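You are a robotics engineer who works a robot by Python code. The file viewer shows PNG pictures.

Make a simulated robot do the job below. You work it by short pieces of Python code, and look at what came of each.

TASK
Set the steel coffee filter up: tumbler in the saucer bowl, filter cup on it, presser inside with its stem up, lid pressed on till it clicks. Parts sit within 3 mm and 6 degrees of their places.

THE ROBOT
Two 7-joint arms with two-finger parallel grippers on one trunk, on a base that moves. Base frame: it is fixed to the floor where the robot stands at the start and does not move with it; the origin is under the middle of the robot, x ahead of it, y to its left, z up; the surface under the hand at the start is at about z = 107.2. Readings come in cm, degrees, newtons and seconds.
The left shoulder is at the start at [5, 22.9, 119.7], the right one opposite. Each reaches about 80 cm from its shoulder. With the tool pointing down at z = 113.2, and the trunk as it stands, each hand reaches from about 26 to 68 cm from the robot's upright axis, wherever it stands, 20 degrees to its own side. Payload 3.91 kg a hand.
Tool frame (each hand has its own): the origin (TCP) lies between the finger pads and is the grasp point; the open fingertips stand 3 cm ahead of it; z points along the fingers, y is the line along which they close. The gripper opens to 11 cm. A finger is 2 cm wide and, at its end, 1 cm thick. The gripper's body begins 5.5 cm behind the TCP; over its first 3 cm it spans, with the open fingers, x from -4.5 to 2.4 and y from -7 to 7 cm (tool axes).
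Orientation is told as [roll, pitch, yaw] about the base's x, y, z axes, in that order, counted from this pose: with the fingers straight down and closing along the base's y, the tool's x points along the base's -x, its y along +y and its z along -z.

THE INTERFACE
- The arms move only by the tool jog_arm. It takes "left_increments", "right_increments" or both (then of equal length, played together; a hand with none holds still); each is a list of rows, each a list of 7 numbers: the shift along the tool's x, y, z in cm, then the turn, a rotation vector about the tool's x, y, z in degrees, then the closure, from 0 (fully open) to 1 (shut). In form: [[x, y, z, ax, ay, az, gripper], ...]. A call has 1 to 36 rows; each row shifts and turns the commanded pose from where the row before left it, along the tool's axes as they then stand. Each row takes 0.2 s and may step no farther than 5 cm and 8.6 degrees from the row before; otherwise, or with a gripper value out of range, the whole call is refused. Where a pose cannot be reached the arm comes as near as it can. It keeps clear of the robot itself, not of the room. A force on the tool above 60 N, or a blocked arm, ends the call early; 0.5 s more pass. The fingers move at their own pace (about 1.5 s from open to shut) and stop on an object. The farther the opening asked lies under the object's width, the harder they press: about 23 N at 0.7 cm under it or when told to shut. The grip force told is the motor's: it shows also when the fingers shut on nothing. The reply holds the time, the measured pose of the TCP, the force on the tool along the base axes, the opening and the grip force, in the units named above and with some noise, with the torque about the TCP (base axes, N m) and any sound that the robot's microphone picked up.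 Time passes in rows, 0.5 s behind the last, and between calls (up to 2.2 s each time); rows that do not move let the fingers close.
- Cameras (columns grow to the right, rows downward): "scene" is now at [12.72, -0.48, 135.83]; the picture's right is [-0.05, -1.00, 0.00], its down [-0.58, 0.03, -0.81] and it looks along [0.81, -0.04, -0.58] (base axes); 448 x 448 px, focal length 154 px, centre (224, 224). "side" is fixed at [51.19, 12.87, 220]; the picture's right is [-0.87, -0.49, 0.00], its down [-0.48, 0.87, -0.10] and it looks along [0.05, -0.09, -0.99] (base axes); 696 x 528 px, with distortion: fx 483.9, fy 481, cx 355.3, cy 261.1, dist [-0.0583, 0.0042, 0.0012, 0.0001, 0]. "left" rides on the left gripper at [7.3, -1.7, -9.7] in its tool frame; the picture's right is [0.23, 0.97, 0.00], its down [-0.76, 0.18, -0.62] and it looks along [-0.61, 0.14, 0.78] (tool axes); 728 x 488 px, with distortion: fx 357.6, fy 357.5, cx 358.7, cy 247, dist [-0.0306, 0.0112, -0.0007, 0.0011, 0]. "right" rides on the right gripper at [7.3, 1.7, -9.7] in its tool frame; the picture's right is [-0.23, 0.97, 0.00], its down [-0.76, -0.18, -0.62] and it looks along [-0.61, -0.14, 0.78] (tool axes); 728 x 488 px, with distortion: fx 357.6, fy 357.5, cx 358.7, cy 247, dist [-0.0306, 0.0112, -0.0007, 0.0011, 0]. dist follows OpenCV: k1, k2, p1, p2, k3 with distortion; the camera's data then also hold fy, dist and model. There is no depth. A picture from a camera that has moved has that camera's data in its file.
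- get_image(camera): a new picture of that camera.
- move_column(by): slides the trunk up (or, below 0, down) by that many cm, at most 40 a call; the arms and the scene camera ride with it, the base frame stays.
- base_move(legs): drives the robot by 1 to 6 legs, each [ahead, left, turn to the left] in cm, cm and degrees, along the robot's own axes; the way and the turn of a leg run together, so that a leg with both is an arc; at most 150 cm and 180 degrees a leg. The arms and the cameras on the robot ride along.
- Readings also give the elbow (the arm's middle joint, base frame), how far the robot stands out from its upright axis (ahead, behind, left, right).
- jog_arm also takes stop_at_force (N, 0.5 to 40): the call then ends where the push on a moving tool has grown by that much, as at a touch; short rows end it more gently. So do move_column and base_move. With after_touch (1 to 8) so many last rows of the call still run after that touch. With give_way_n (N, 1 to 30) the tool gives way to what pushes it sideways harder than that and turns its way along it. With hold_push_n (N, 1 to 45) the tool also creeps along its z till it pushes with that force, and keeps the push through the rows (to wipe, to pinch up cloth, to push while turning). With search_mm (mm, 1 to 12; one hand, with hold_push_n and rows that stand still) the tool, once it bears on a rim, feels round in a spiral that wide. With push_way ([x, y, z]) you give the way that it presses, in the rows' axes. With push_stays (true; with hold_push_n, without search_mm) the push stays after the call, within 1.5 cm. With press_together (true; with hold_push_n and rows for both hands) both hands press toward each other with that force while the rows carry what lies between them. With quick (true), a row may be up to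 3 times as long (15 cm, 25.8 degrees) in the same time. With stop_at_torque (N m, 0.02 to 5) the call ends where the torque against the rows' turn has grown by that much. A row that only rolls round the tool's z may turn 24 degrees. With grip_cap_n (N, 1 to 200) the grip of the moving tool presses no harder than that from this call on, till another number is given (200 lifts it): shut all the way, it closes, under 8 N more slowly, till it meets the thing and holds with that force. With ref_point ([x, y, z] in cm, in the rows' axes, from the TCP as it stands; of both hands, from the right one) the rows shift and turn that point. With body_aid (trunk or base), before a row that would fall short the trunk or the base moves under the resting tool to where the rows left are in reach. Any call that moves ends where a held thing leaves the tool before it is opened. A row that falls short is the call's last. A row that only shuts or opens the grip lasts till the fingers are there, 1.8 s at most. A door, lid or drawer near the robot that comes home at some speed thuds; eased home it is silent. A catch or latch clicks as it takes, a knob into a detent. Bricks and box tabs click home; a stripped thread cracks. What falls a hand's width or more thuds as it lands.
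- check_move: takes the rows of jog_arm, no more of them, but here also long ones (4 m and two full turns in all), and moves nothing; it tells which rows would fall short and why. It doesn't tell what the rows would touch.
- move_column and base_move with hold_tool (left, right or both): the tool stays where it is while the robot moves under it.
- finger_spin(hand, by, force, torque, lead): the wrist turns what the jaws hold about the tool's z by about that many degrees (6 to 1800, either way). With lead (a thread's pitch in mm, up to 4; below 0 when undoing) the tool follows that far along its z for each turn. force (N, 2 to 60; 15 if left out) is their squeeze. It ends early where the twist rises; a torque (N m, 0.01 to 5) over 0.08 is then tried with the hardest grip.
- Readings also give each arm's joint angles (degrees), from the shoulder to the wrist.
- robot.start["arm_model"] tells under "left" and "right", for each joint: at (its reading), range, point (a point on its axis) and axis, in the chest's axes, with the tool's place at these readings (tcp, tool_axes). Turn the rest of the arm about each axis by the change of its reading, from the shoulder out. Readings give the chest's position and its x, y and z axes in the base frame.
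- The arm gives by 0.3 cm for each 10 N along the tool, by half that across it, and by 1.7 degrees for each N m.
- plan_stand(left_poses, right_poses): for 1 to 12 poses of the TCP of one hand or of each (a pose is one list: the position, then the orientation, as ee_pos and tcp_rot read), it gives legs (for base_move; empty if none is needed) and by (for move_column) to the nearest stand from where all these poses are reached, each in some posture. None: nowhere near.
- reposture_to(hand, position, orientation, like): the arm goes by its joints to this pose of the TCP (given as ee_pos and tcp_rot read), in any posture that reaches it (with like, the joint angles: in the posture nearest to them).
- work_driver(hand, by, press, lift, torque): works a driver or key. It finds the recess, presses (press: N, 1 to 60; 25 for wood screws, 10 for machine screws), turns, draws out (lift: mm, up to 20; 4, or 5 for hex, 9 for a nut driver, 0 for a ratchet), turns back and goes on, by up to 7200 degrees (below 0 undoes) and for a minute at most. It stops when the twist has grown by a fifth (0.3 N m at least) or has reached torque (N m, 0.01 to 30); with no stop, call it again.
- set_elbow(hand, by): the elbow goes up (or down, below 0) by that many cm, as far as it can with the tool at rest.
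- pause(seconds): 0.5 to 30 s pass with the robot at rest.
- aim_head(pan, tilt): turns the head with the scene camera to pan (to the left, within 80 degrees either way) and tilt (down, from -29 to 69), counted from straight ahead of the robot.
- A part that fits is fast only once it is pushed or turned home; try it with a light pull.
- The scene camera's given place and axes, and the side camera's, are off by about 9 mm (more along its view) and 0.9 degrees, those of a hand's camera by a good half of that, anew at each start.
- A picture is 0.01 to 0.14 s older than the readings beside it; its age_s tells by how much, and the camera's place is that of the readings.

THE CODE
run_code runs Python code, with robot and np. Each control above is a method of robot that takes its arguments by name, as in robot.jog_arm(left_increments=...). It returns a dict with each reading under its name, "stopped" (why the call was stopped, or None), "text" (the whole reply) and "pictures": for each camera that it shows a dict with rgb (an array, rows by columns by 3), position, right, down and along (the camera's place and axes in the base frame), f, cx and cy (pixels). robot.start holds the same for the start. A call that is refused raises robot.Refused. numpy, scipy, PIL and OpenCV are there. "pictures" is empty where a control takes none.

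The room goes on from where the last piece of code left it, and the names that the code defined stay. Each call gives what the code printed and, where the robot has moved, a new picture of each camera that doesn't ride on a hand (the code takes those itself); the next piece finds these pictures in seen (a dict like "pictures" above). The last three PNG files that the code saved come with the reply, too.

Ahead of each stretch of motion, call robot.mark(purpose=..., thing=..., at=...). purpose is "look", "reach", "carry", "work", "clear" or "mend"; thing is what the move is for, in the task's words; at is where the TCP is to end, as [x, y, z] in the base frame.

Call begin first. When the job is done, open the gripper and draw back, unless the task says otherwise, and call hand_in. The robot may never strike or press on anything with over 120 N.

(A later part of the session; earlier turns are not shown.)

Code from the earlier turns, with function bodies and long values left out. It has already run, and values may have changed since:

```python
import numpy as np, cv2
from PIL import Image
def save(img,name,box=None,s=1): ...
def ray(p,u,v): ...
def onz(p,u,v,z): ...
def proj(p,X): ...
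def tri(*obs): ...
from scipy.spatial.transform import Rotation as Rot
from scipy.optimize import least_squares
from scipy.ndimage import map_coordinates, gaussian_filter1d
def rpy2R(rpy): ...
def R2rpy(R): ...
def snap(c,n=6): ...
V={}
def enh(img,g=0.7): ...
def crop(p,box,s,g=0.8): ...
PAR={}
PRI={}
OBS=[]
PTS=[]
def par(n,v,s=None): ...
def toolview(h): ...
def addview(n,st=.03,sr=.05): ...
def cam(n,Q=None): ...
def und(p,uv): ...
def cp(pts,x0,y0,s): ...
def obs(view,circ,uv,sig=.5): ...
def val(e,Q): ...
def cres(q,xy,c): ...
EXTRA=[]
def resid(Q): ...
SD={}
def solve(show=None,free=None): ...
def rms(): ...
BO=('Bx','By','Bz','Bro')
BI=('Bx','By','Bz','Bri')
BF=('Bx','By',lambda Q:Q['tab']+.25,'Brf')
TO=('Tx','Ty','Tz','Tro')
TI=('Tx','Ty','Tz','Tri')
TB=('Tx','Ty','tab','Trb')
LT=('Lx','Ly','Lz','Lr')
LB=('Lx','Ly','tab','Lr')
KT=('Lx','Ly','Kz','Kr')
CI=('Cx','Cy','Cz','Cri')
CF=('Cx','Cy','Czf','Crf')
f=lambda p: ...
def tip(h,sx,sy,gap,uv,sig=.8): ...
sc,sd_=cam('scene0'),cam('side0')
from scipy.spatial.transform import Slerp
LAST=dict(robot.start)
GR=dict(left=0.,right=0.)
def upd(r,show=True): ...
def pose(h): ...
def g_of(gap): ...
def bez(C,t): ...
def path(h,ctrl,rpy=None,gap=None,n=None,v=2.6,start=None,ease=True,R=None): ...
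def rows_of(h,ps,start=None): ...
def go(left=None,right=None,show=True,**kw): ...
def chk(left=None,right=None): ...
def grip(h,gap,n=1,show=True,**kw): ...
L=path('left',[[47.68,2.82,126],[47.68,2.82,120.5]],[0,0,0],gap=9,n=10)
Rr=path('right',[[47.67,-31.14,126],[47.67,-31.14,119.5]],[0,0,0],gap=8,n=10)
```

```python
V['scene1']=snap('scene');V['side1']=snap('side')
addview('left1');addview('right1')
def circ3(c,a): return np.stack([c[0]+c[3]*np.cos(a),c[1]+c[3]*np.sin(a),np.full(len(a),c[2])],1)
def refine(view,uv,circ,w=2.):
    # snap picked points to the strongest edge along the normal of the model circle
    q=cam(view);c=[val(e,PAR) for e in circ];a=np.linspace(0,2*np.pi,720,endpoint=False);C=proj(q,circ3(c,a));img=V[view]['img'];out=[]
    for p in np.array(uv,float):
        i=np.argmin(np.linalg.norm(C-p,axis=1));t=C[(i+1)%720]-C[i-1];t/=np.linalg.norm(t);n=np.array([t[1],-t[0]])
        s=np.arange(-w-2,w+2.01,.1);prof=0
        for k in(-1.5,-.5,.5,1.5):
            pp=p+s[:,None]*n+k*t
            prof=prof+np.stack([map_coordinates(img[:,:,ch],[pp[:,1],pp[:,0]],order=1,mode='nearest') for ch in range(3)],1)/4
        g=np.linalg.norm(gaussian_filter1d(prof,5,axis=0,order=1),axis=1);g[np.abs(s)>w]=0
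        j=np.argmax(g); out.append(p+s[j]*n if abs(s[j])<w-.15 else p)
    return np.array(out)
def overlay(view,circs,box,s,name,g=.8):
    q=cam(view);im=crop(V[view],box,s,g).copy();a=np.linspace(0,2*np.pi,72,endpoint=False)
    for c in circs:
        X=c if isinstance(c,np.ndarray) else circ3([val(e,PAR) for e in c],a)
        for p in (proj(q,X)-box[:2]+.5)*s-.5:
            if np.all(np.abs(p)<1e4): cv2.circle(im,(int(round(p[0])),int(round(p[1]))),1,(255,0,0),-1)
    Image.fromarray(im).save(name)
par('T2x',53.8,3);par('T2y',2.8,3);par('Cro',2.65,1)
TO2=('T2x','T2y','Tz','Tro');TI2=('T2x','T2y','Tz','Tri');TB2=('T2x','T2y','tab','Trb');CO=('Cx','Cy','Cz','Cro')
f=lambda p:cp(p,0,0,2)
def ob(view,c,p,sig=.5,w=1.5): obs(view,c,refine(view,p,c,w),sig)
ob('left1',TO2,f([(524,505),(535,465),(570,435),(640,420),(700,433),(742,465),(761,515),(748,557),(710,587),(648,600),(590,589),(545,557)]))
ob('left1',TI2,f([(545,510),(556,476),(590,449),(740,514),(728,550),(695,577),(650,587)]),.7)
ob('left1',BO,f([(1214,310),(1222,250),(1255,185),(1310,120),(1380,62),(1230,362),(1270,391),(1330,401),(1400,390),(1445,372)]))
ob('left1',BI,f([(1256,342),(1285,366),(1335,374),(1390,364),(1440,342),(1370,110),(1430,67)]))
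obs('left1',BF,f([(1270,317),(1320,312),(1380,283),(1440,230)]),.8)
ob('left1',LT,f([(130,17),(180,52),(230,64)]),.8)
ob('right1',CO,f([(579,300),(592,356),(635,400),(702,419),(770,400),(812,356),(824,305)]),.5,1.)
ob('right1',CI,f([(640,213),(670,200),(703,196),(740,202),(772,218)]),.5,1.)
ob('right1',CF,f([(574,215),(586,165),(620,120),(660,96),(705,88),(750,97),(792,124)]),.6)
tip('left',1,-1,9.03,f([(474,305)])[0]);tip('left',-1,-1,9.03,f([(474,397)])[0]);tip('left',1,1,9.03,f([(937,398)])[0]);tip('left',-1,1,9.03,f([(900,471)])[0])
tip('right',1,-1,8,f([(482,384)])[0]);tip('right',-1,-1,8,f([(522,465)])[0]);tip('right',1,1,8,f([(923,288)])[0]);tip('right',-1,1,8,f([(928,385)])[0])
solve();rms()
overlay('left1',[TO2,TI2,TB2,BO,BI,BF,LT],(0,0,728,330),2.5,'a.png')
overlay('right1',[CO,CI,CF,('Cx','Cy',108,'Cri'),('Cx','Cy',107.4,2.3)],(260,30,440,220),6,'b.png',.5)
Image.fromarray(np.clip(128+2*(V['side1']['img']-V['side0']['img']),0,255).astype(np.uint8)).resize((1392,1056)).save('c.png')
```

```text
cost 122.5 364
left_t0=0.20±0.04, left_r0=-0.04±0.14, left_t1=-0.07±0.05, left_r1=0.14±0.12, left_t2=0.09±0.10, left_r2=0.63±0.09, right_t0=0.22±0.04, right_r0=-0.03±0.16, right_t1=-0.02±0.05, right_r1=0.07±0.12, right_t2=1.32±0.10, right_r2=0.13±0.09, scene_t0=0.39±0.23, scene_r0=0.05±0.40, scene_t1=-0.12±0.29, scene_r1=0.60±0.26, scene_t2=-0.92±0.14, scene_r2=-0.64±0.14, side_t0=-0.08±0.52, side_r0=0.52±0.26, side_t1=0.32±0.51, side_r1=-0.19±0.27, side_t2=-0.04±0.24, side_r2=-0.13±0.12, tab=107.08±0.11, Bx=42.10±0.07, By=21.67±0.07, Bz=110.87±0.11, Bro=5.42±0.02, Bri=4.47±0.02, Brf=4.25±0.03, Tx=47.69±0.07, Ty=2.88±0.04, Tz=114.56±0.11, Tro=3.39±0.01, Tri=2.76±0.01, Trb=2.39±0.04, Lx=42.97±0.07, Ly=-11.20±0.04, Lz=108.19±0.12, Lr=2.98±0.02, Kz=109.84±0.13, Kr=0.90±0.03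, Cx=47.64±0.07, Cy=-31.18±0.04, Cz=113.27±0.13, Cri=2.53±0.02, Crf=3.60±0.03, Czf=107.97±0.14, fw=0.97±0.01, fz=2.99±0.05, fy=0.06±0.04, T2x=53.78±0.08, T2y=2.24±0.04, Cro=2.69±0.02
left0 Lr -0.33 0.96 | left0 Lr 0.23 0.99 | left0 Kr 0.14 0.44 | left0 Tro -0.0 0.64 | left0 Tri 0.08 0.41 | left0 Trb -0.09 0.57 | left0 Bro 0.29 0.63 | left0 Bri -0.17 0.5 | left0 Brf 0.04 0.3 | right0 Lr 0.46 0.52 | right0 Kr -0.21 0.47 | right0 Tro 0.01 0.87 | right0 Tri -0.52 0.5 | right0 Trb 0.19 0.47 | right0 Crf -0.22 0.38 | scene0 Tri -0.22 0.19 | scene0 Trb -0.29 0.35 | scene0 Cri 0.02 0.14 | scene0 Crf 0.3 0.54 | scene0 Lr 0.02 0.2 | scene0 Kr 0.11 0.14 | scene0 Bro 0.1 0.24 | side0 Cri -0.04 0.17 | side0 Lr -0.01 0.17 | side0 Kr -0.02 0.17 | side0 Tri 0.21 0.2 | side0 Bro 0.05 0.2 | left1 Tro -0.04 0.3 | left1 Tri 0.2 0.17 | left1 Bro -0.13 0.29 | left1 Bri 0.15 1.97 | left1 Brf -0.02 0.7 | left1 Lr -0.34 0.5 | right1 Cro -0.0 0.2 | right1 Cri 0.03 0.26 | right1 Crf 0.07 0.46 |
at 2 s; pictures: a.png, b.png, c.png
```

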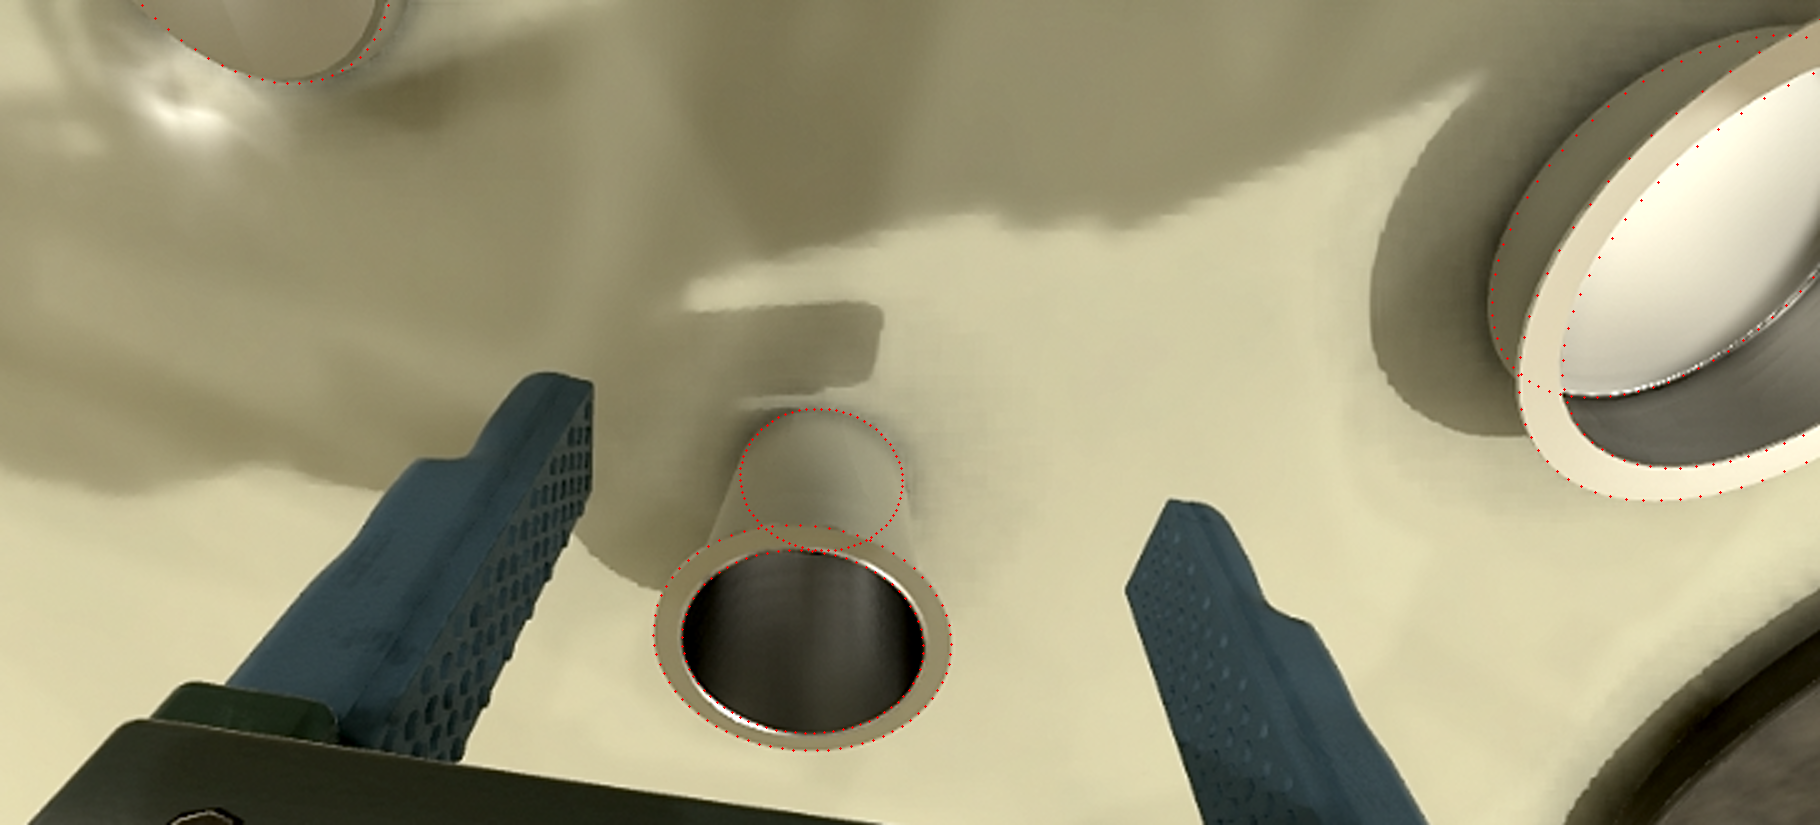

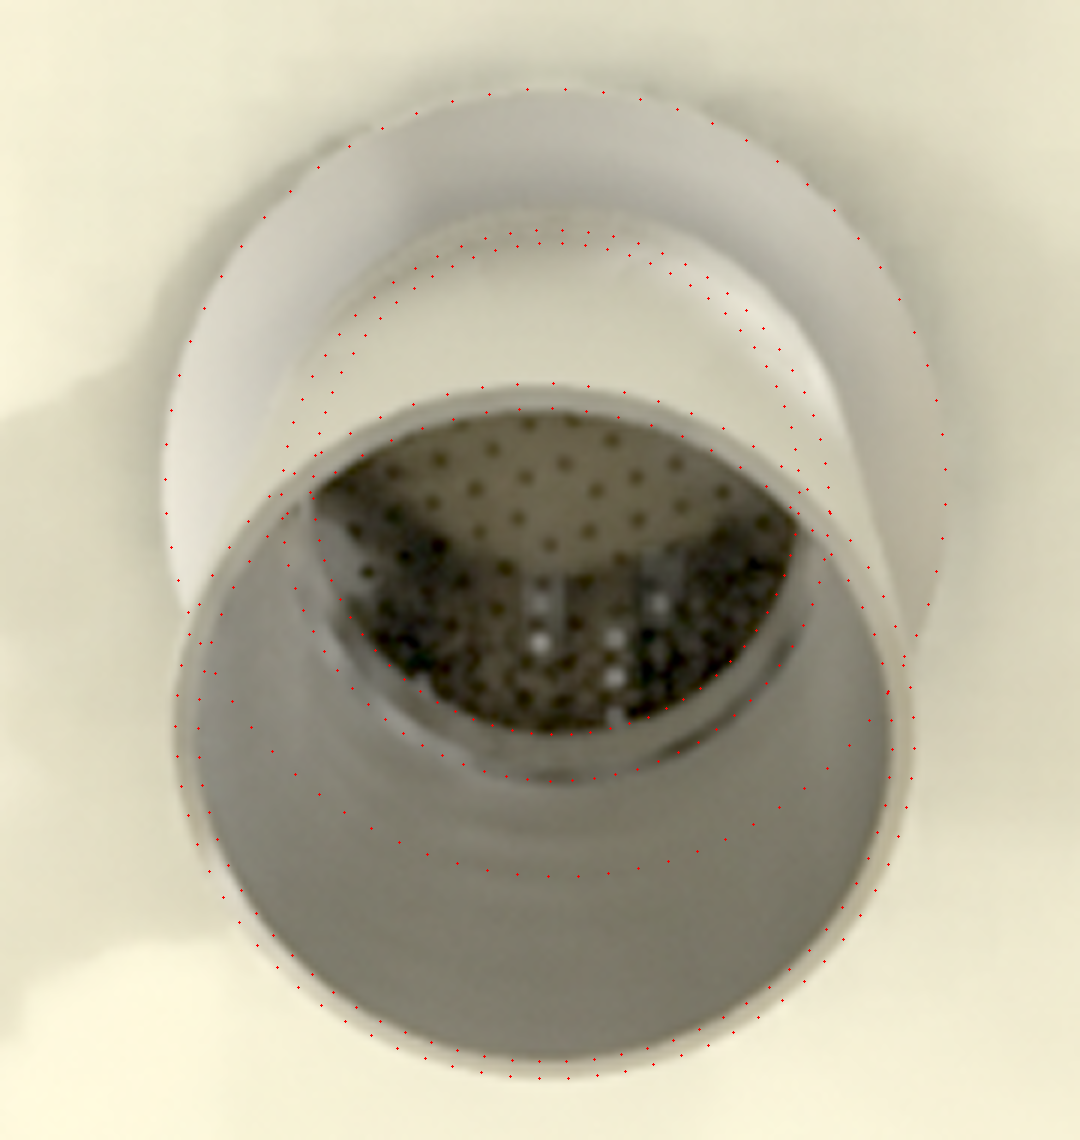

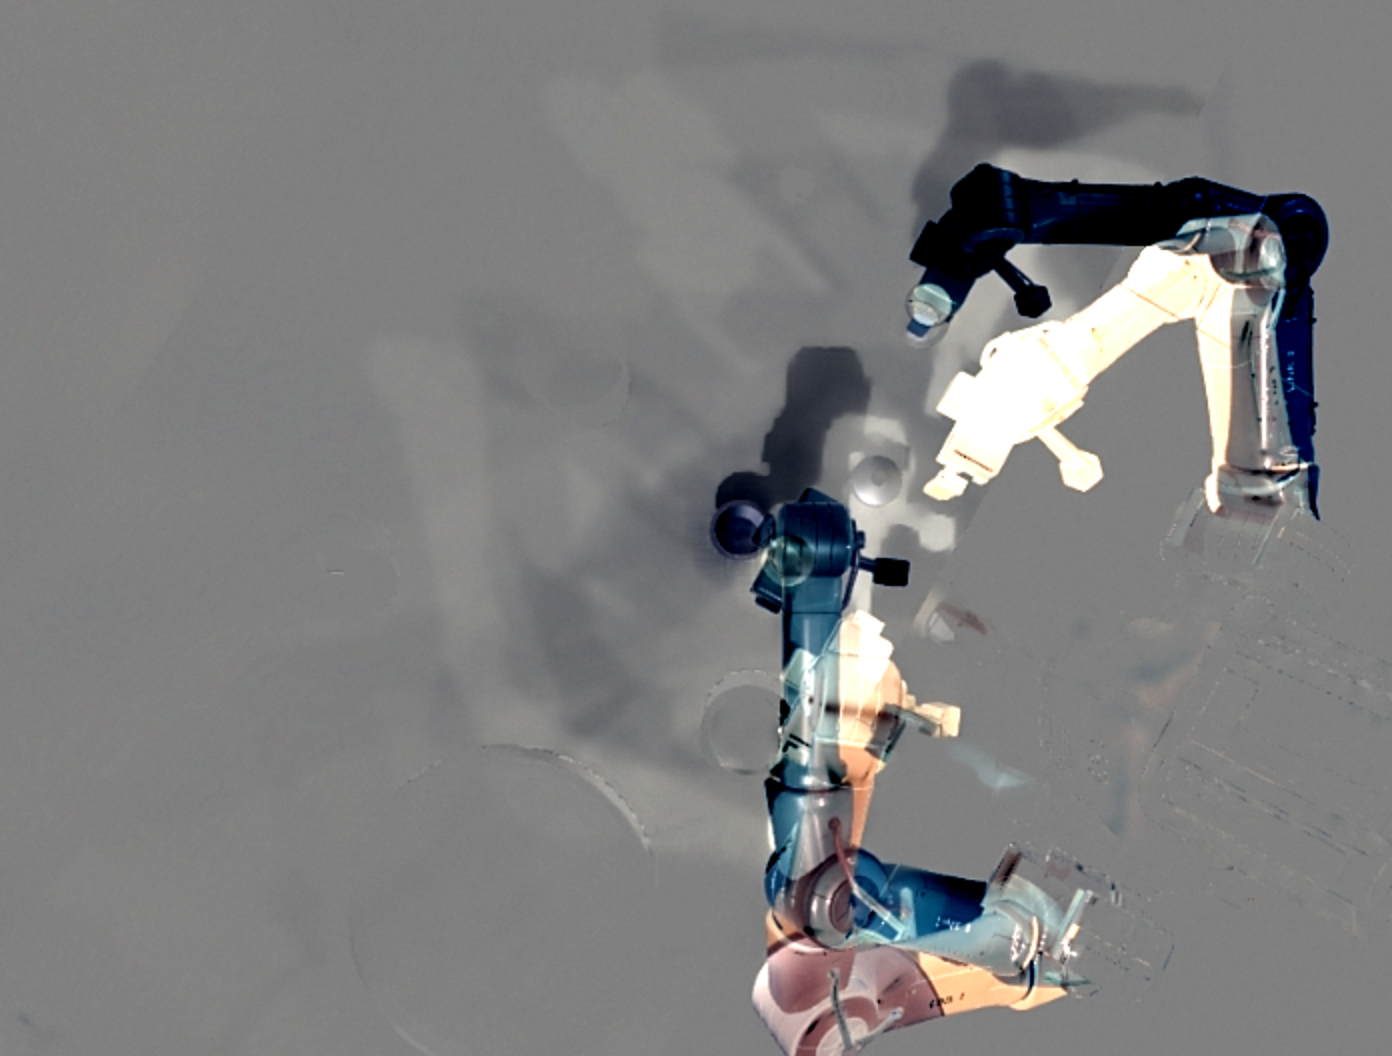

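```python
OBS[[i for i,o in enumerate(OBS) if o['view']=='left1' and o['circ']==BI][0]].update({k:v for k,v in dict(uv=None).items() if 0})
for o in OBS:
    if o['view']=='left1' and o['circ']==BI: o['uv']=o['uv'][:5];o['xy']=o['xy'][:5]
tx,ty,cx_,cy_=PAR['T2x'],PAR['T2y'],PAR['Cx'],PAR['Cy']
L=path('left',[[tx,ty,120.5],[tx,ty,119.5],[tx,ty,115.8]],[0,0,0],gap=8.6,n=7)
Rr=path('right',[[cx_,cy_,117],[cx_,cy_,113.5]],[0,0,0],gap=7.2,n=7)
robot.mark(purpose='reach',thing='tumbler (left hand) and filter cup (right hand)',at=[tx,ty,115.8])
go(L,Rr)
V['left2']=snap('left');V['right2']=snap('right');addview('left2');addview('right2')
overlay('left2',[TO2,TI2,TB2,BO,BI],(0,0,728,400),2,'a.png')
overlay('right2',[CO,CI,CF],(0,0,728,400),2,'b.png')
```

```text
time: 4.2
left_ee_pos: [53.78, 2.15, 115.67]
left_tcp_rot: [-0.1, 0.3, 0.0]
left_force: [-0.2, -0.1, -0.2]
left_moment: [0.01, 0.05, -0.01]
left_finger_gap: 8.8
left_grasp_force: 0.1
left_joint angles: [112.5, 6.3, -100.4, 58.6, -66.6, 95.3, -128.7]
left_elbow: [33.74, 24.26, 131.16]
right_ee_pos: [47.55, -31.06, 113.57]
right_tcp_rot: [0.5, 0.0, 0.2]
right_force: [-1.5, 0.5, -0.1]
right_moment: [0.02, -0.02, 0.06]
right_finger_gap: 7.4
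right_grasp_force: 0.1
right_joint angles: [120.6, 54.3, -109.1, 91.9, 107.9, -95.5, 35.5]
right_elbow: [22.35, -47.36, 129.14]
left joints allow a turn about the tool's z of: [40.0, -320.0]
right joints allow a turn about the tool's z of: [140.0, -210.0]
trunk travel left (down, up): [-41.7, 8.6]
robot x, y, heading: [0.05, 0.05, 0.0]
stands out: [58.7, 29.5, 31.2, 53.8]
chest position: [0.01, 0.12, 119.73]
chest axes: [[1.0, 0.0, 0.0], [0.0, 1.0, -0.0001], [0.0, 0.0001, 1.0]]
head pan, tilt: [-2.8, 35.7]
at 4 s; pictures: scene, side, a.png, b.png
```

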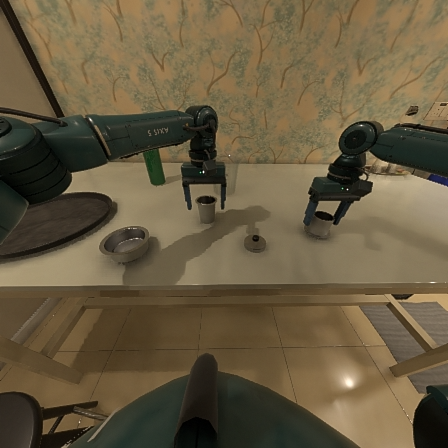

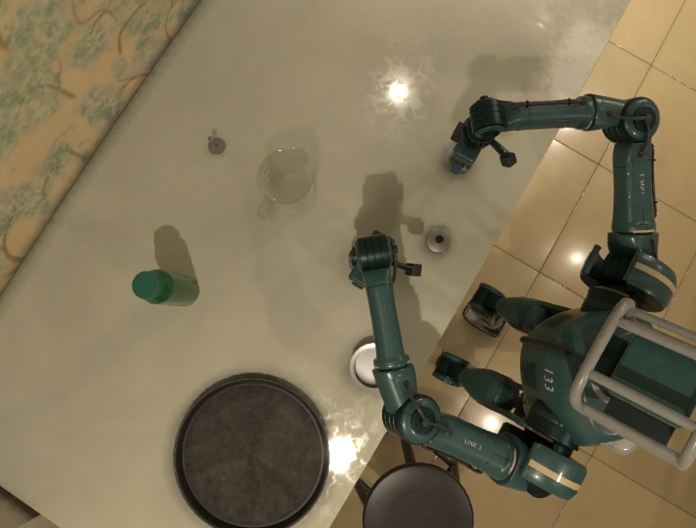

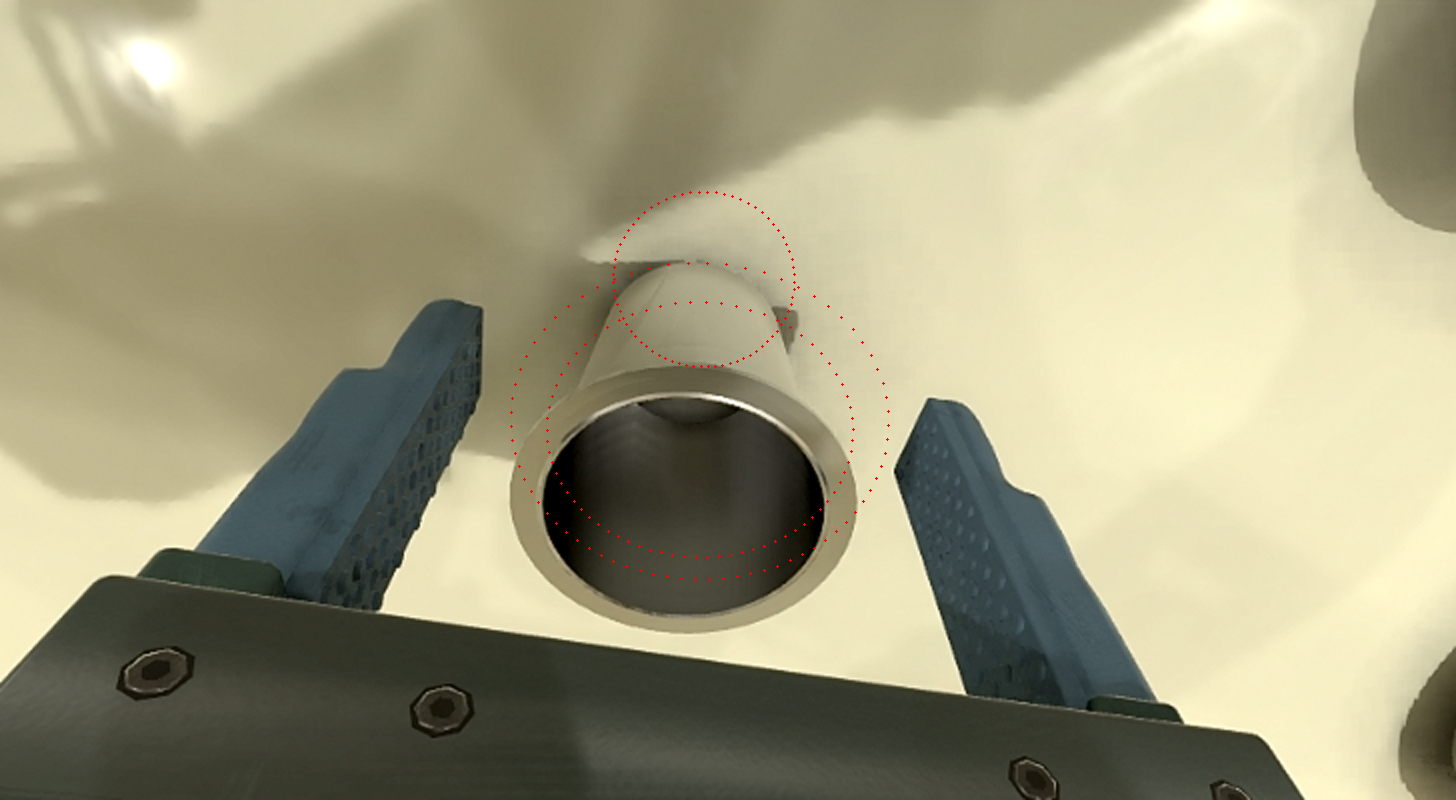

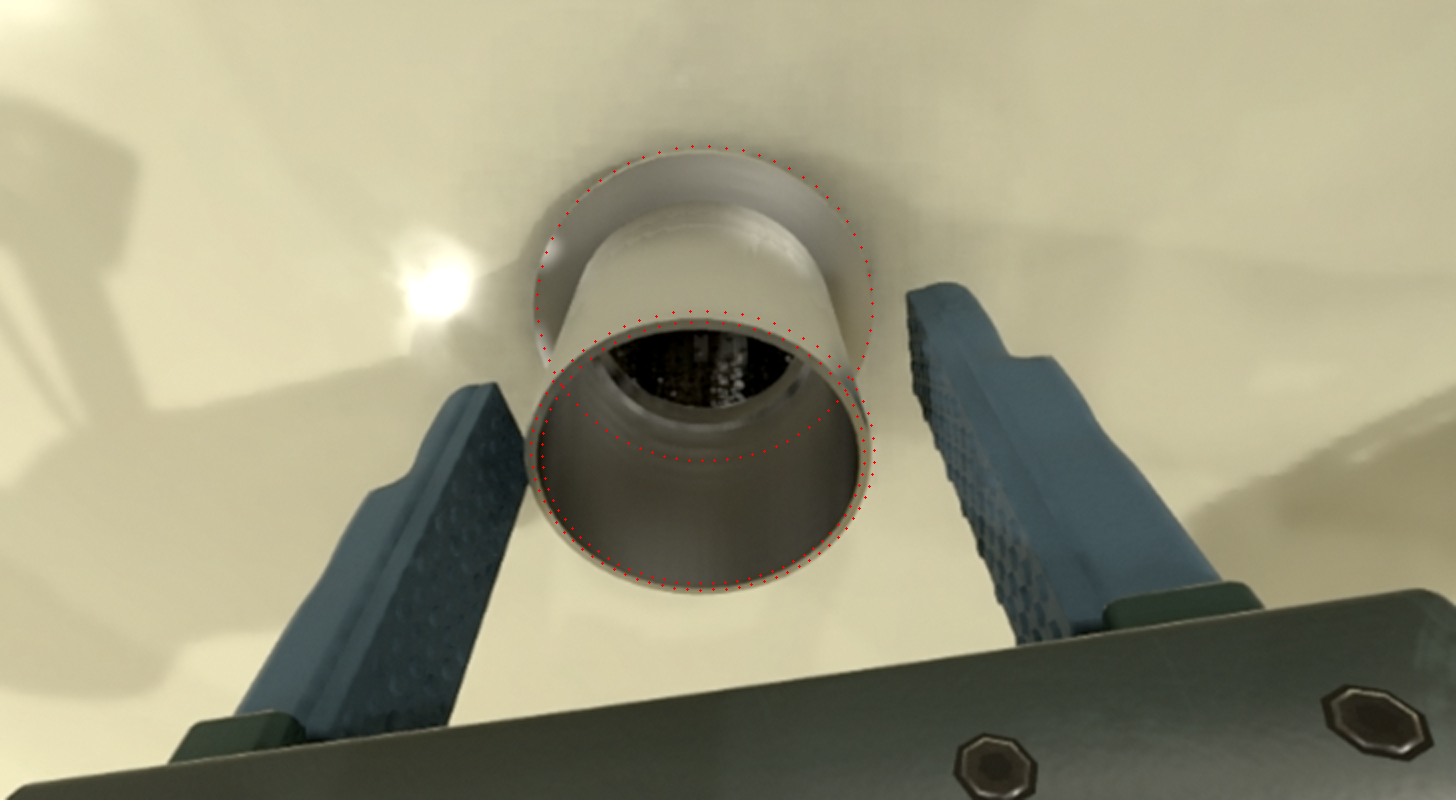

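```python
V['left3']=snap('left');V['right3']=snap('right');addview('left3');addview('right3')
for k in ('left2','left3','right2','right3'): print(k,V[k]['position'],V[k]['along'],V[k]['right'],V[k]['age_s'])
overlay('left3',[TO2,TI2,TB2,BO,BI],(0,0,728,400),2,'a.png')
overlay('right3',[CO,CI,CF],(0,0,728,400),2,'b.png')
d=[np.clip(128+3*(V[h+'3']['img']-V[h+'2']['img']),0,255).astype(np.uint8) for h in('left','right')]
Image.fromarray(np.hstack(d)).save('c.png')
```

```text
left2 [ 46.58   0.67 125.41] [ 0.60395214  0.13932575 -0.78474846] [-0.22690334  0.97391577 -0.00171675] 0.031
left3 [ 46.58   0.67 125.41] [ 0.60395214  0.13932575 -0.78474846] [-0.22690334  0.97391577 -0.00171675] 0.031
right2 [ 40.29 -29.54 123.44] [ 0.60498651 -0.13499012 -0.78470949] [0.22592502 0.97412229 0.00660716] 0.027
right3 [ 40.29 -29.54 123.44] [ 0.60498651 -0.13499012 -0.78470949] [0.22592502 0.97412229 0.00660716] 0.027
at 4 s; pictures: a.png, b.png, c.png
```

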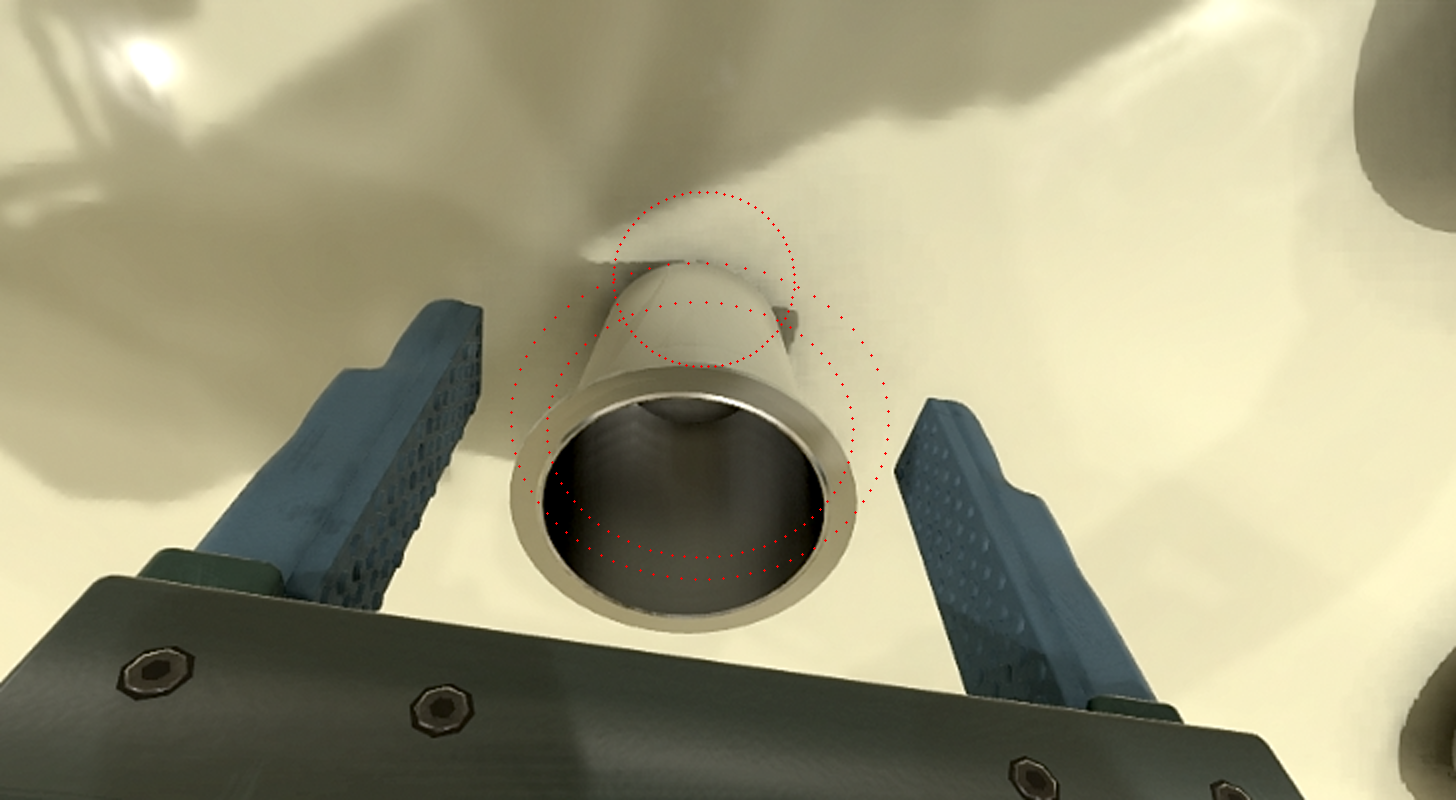

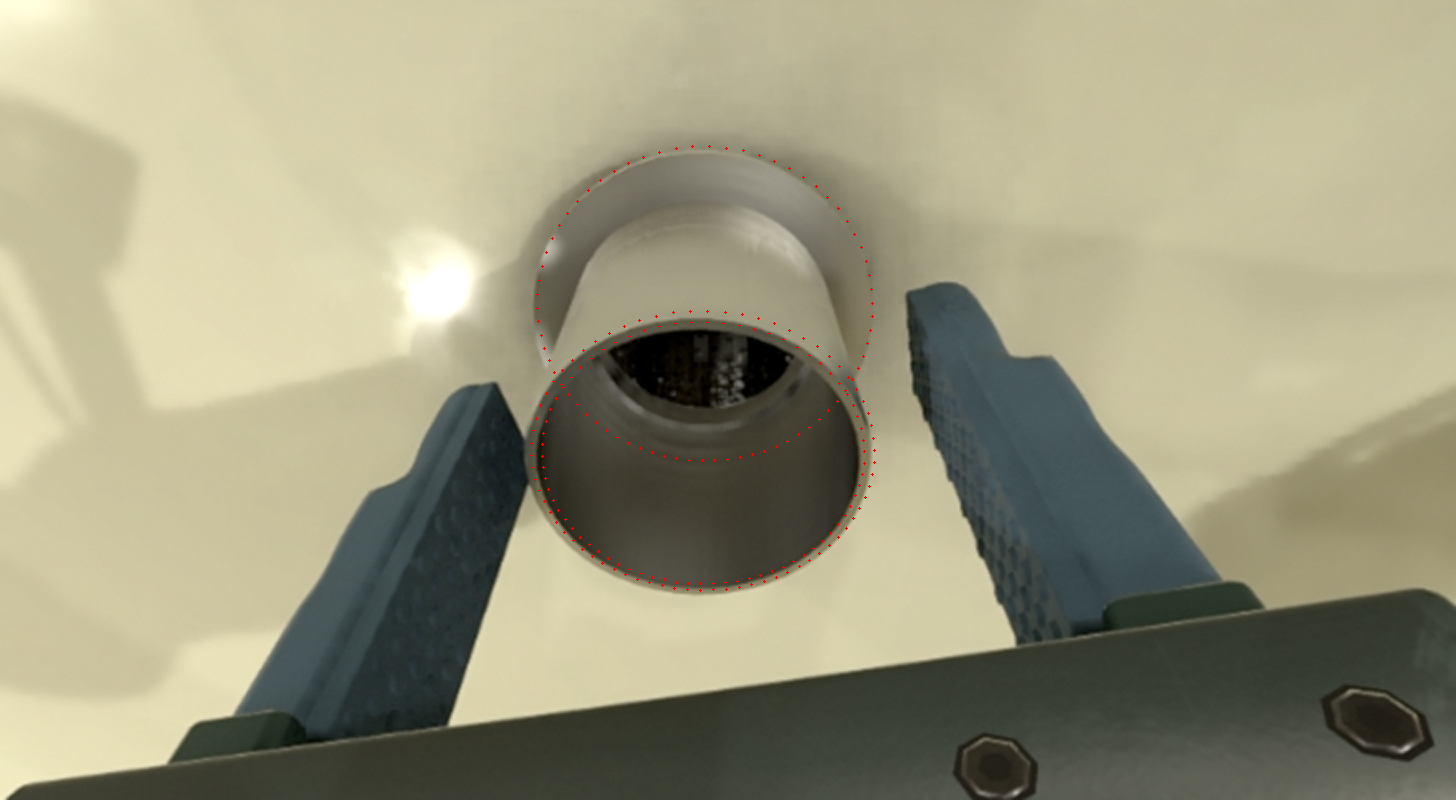

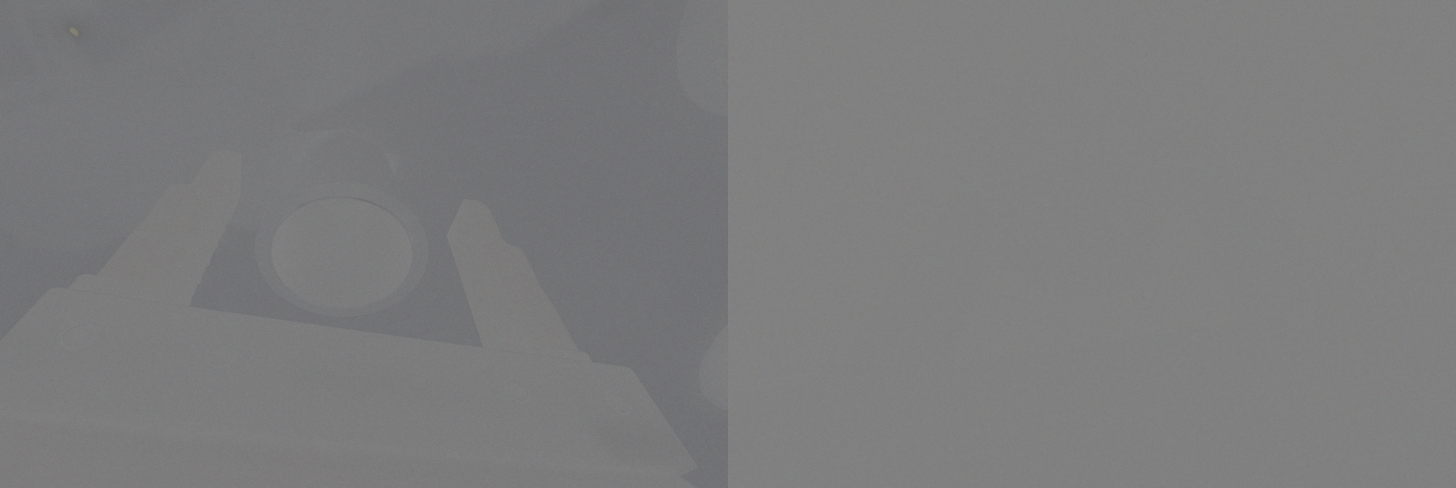

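```python
for k in list(PAR):
    if k.startswith(('left3_v','right3_v')): PAR.pop(k);PRI.pop(k)
    elif '_vt' in k: PRI[k]=(0,.06)
    elif '_vr' in k: PRI[k]=(0,.08)
def addview(n,st=.06,sr=.08):
    for i in range(3): par(f'{n}_vt{i}',0,np.broadcast_to(st,3)[i]); par(f'{n}_vr{i}',0,np.broadcast_to(sr,3)[i])
par('T3x',56,3);par('T3y',2,3)
TO3=('T3x','T3y','Tz','Tro');TI3=('T3x','T3y','Tz','Tri');TB3=('T3x','T3y','tab','Trb')
f=lambda p:cp(p,0,0,2)
def autoobs(view,circ,angs,w=2.,sig=.5,add=True):
    q=cam(view);c=[val(e,PAR) for e in circ];uv=proj(q,circ3(c,np.radians(angs)));r=refine(view,uv,circ,w)
    ok=np.linalg.norm(r-uv,axis=1)>0
    if add: obs(view,circ,r[ok],sig)
    return r[ok]
ob('left2',TO3,f([(510,492),(525,437),(580,387),(690,365),(795,397),(842,447),(857,503),(835,570),(770,619),(690,633),(600,616),(535,565)]))
ob('right2',CO,f([(526,455),(545,520),(610,577),(700,595),(790,575),(850,520),(872,455)]),.5,1.5)
ob('right2',CI,f([(625,341),(660,332),(700,329),(740,333),(775,343),(537,455),(861,455)]),.5,1.5)
ob('right2',CF,f([(535,300),(560,220),(620,168),(700,149),(780,168)]),.8,1.5)
solve(show=['tab','B','T','L','K','C','right','left'])
tx,ty=PAR['T3x'],PAR['T3y']
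robot.mark(purpose='reach',thing='tumbler',at=[tx,ty,115.6])
go(path('left',[[tx,ty,115.6]],[0,0,0],gap=8.2,n=3))
V['left3']=snap('left');V['right3']=snap('right');addview('left3');addview('right3')
overlay('left3',[TO3,TI3,TB3],(0,0,728,400),2,'a.png')
overlay('right3',[CO,CI,CF],(0,0,728,400),2,'b.png')
```

```text
cost 122.7 407
left_t0=0.21±0.04, left_r0=-0.01±0.15, left_t1=-0.06±0.05, left_r1=0.11±0.13, left_t2=0.10±0.10, left_r2=0.61±0.09, right_t0=0.22±0.04, right_r0=-0.19±0.17, right_t1=-0.05±0.05, right_r1=0.05±0.14, right_t2=1.31±0.10, right_r2=0.14±0.10, tab=107.06±0.12, Bx=42.11±0.08, By=21.67±0.09, Bz=110.83±0.12, Bro=5.42±0.02, Bri=4.48±0.02, Brf=4.24±0.03, Tx=47.72±0.08, Ty=2.86±0.05, Tz=114.53±0.11, Tro=3.40±0.02, Tri=2.77±0.02, Trb=2.40±0.04, Lx=42.97±0.07, Ly=-11.23±0.05, Lz=108.20±0.13, Lr=2.98±0.02, Kz=109.84±0.13, Kr=0.90±0.03, Cx=47.67±0.08, Cy=-31.21±0.05, Cz=113.30±0.12, Cri=2.53±0.02, Crf=3.59±0.02, Czf=107.96±0.14, T2x=53.83±0.09, T2y=2.21±0.06, Cro=2.70±0.02, T3x=55.60±0.09, T3y=2.28±0.07
time: 5.1
left_ee_pos: [55.67, 2.32, 115.66]
left_tcp_rot: [-0.3, 0.0, 0.0]
left_force: [0.2, -0.5, 0.4]
left_moment: [-0.01, -0.01, 0.0]
left_finger_gap: 8.21
left_grasp_force: 0.1
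left_joint angles: [111.4, 3.9, -100.6, 51.8, -67.5, 96.1, -132.8]
left_elbow: [34.05, 23.12, 130.69]
right_ee_pos: [47.55, -31.06, 113.59]
right_tcp_rot: [0.5, 0.0, 0.2]
right_force: [0.9, 0.4, -0.8]
right_moment: [-0.02, -0.01, 0.0]
right_finger_gap: 7.4
right_grasp_force: 0.1
right_joint angles: [120.6, 54.3, -109.1, 91.9, 108.0, -95.5, 35.5]
right_elbow: [22.35, -47.36, 129.14]
left joints allow a turn about the tool's z of: [40.0, -320.0]
trunk travel left (down, up): [-41.7, 8.6]
robot x, y, heading: [0.05, 0.05, 0.0]
stands out: [60.4, 29.5, 29.9, 53.8]
chest position: [0.01, 0.11, 119.73]
chest axes: [[1.0, 0.0, 0.0], [0.0, 1.0, 0.0], [0.0, 0.0, 1.0]]
head pan, tilt: [-2.8, 35.7]
at 5 s; pictures: scene, side, a.png, b.png
```

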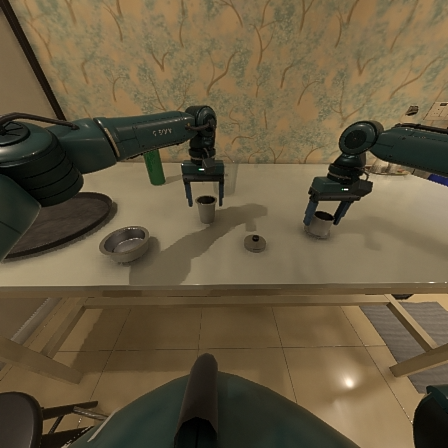

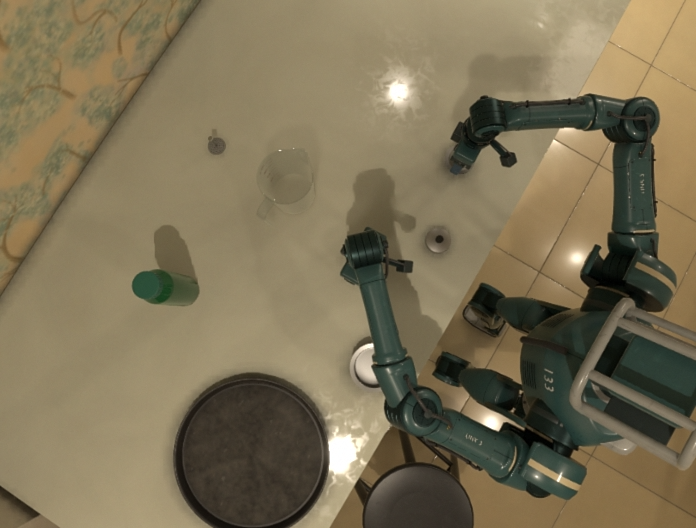

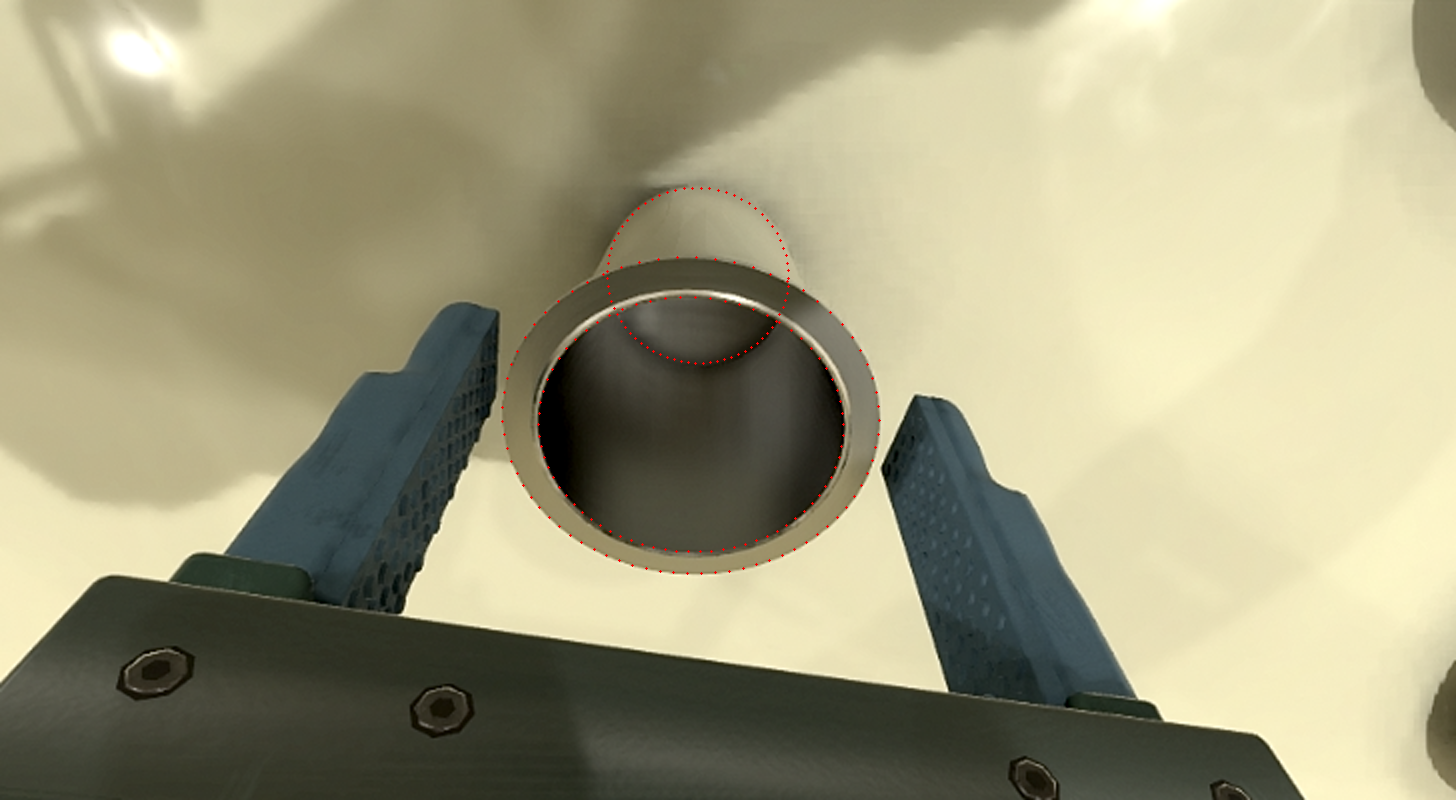

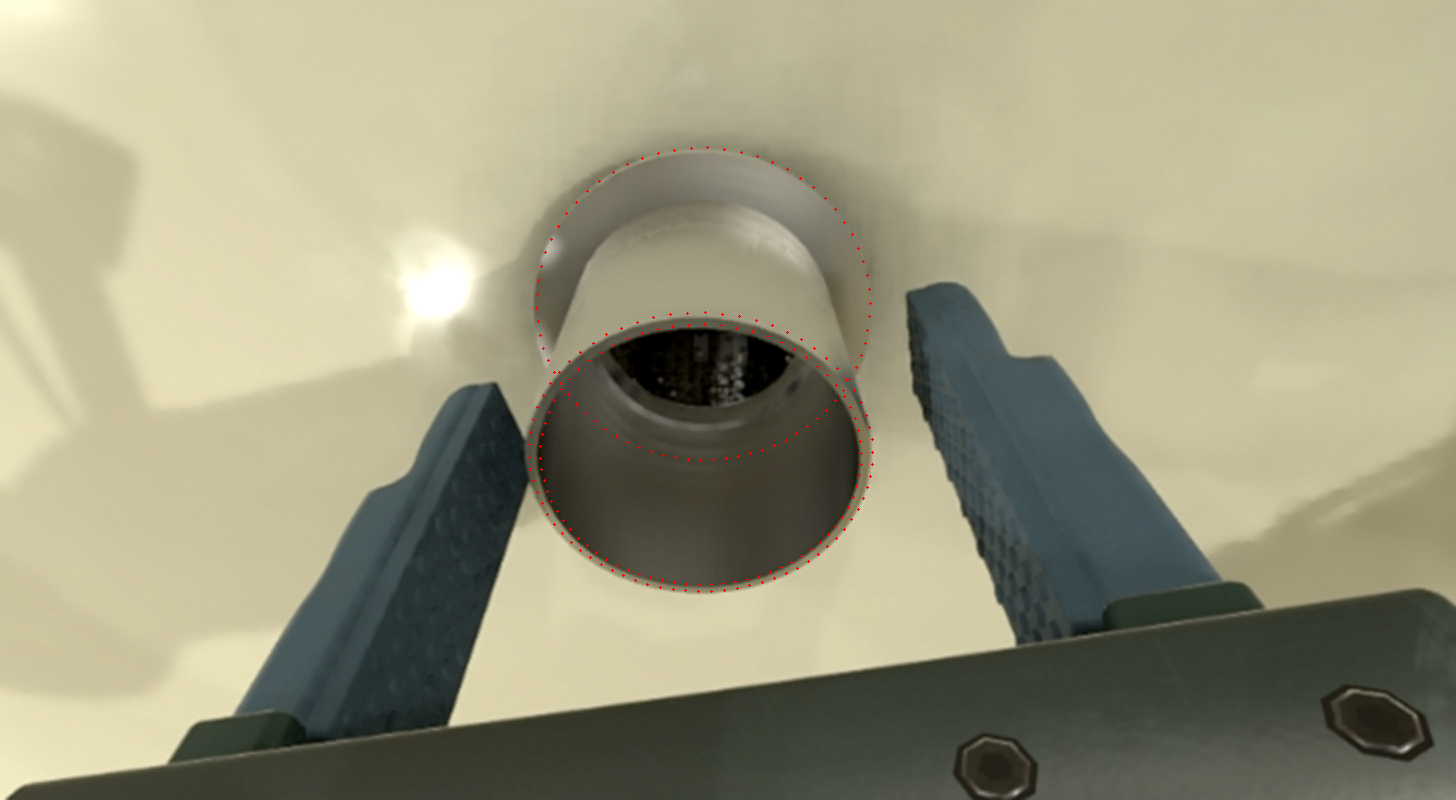

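```python
autoobs('left3',TO3,np.arange(0,360,20))
autoobs('right3',CO,np.r_[-110:111:20],w=1.8); 
robot.mark(purpose='reach',thing='tumbler and filter cup (grasp)',at=list(pose('left')[0]))
gl,gr=g_of(5.8),g_of(4.4)
r=upd(robot.jog_arm(left_increments=[[0,0,0,0,0,0,gl]],right_increments=[[0,0,0,0,0,0,gr]],grip_cap_n=15)); GR.update(left=gl,right=gr)
V['left4']=snap('left');V['right4']=snap('right')
overlay('left4',[TO3,TI3,TB3],(0,0,728,400),2,'a.png')
overlay('right4',[CO,CI,CF],(0,0,728,400),2,'b.png')
```

```text
time: 6.9
left_ee_pos: [55.66, 2.31, 115.65]
left_tcp_rot: [-0.3, -0.1, -0.1]
left_force: [1.1, -1.3, 0.1]
left_mean force: [0.05, -0.23, 0.03]
left_moment: [0.02, -0.01, -0.01]
left_finger_gap: 6.73
left_grasp_force: 12.9
left_joint angles: [111.5, 3.9, -100.7, 52.0, -67.6, 96.0, -132.8]
left_elbow: [33.91, 23.15, 130.79]
right_ee_pos: [47.54, -31.05, 113.58]
right_tcp_rot: [0.4, -0.2, 0.2]
right_force: [0.0, -0.3, 0.4]
right_mean force: [0.11, 0.03, 0.14]
right_moment: [-0.04, -0.01, 0.0]
right_finger_gap: 5.41
right_grasp_force: 14.0
right_joint angles: [120.6, 54.5, -109.0, 92.2, 107.7, -95.4, 35.6]
right_elbow: [22.36, -46.8, 128.9]
left joints allow a turn about the tool's z of: [40.0, -320.0]
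right joints allow a turn about the tool's z of: [140.0, -210.0]
trunk travel left (down, up): [-41.7, 8.6]
robot x, y, heading: [0.05, 0.05, 0.0]
stands out: [60.4, 29.5, 29.9, 53.9]
chest position: [0.01, 0.11, 119.72]
chest axes: [[1.0, 0.0, 0.0], [0.0, 1.0, 0.0], [0.0, 0.0, 1.0]]
head pan, tilt: [-2.8, 35.7]
at 7 s; pictures: scene, side, a.png, b.png
```

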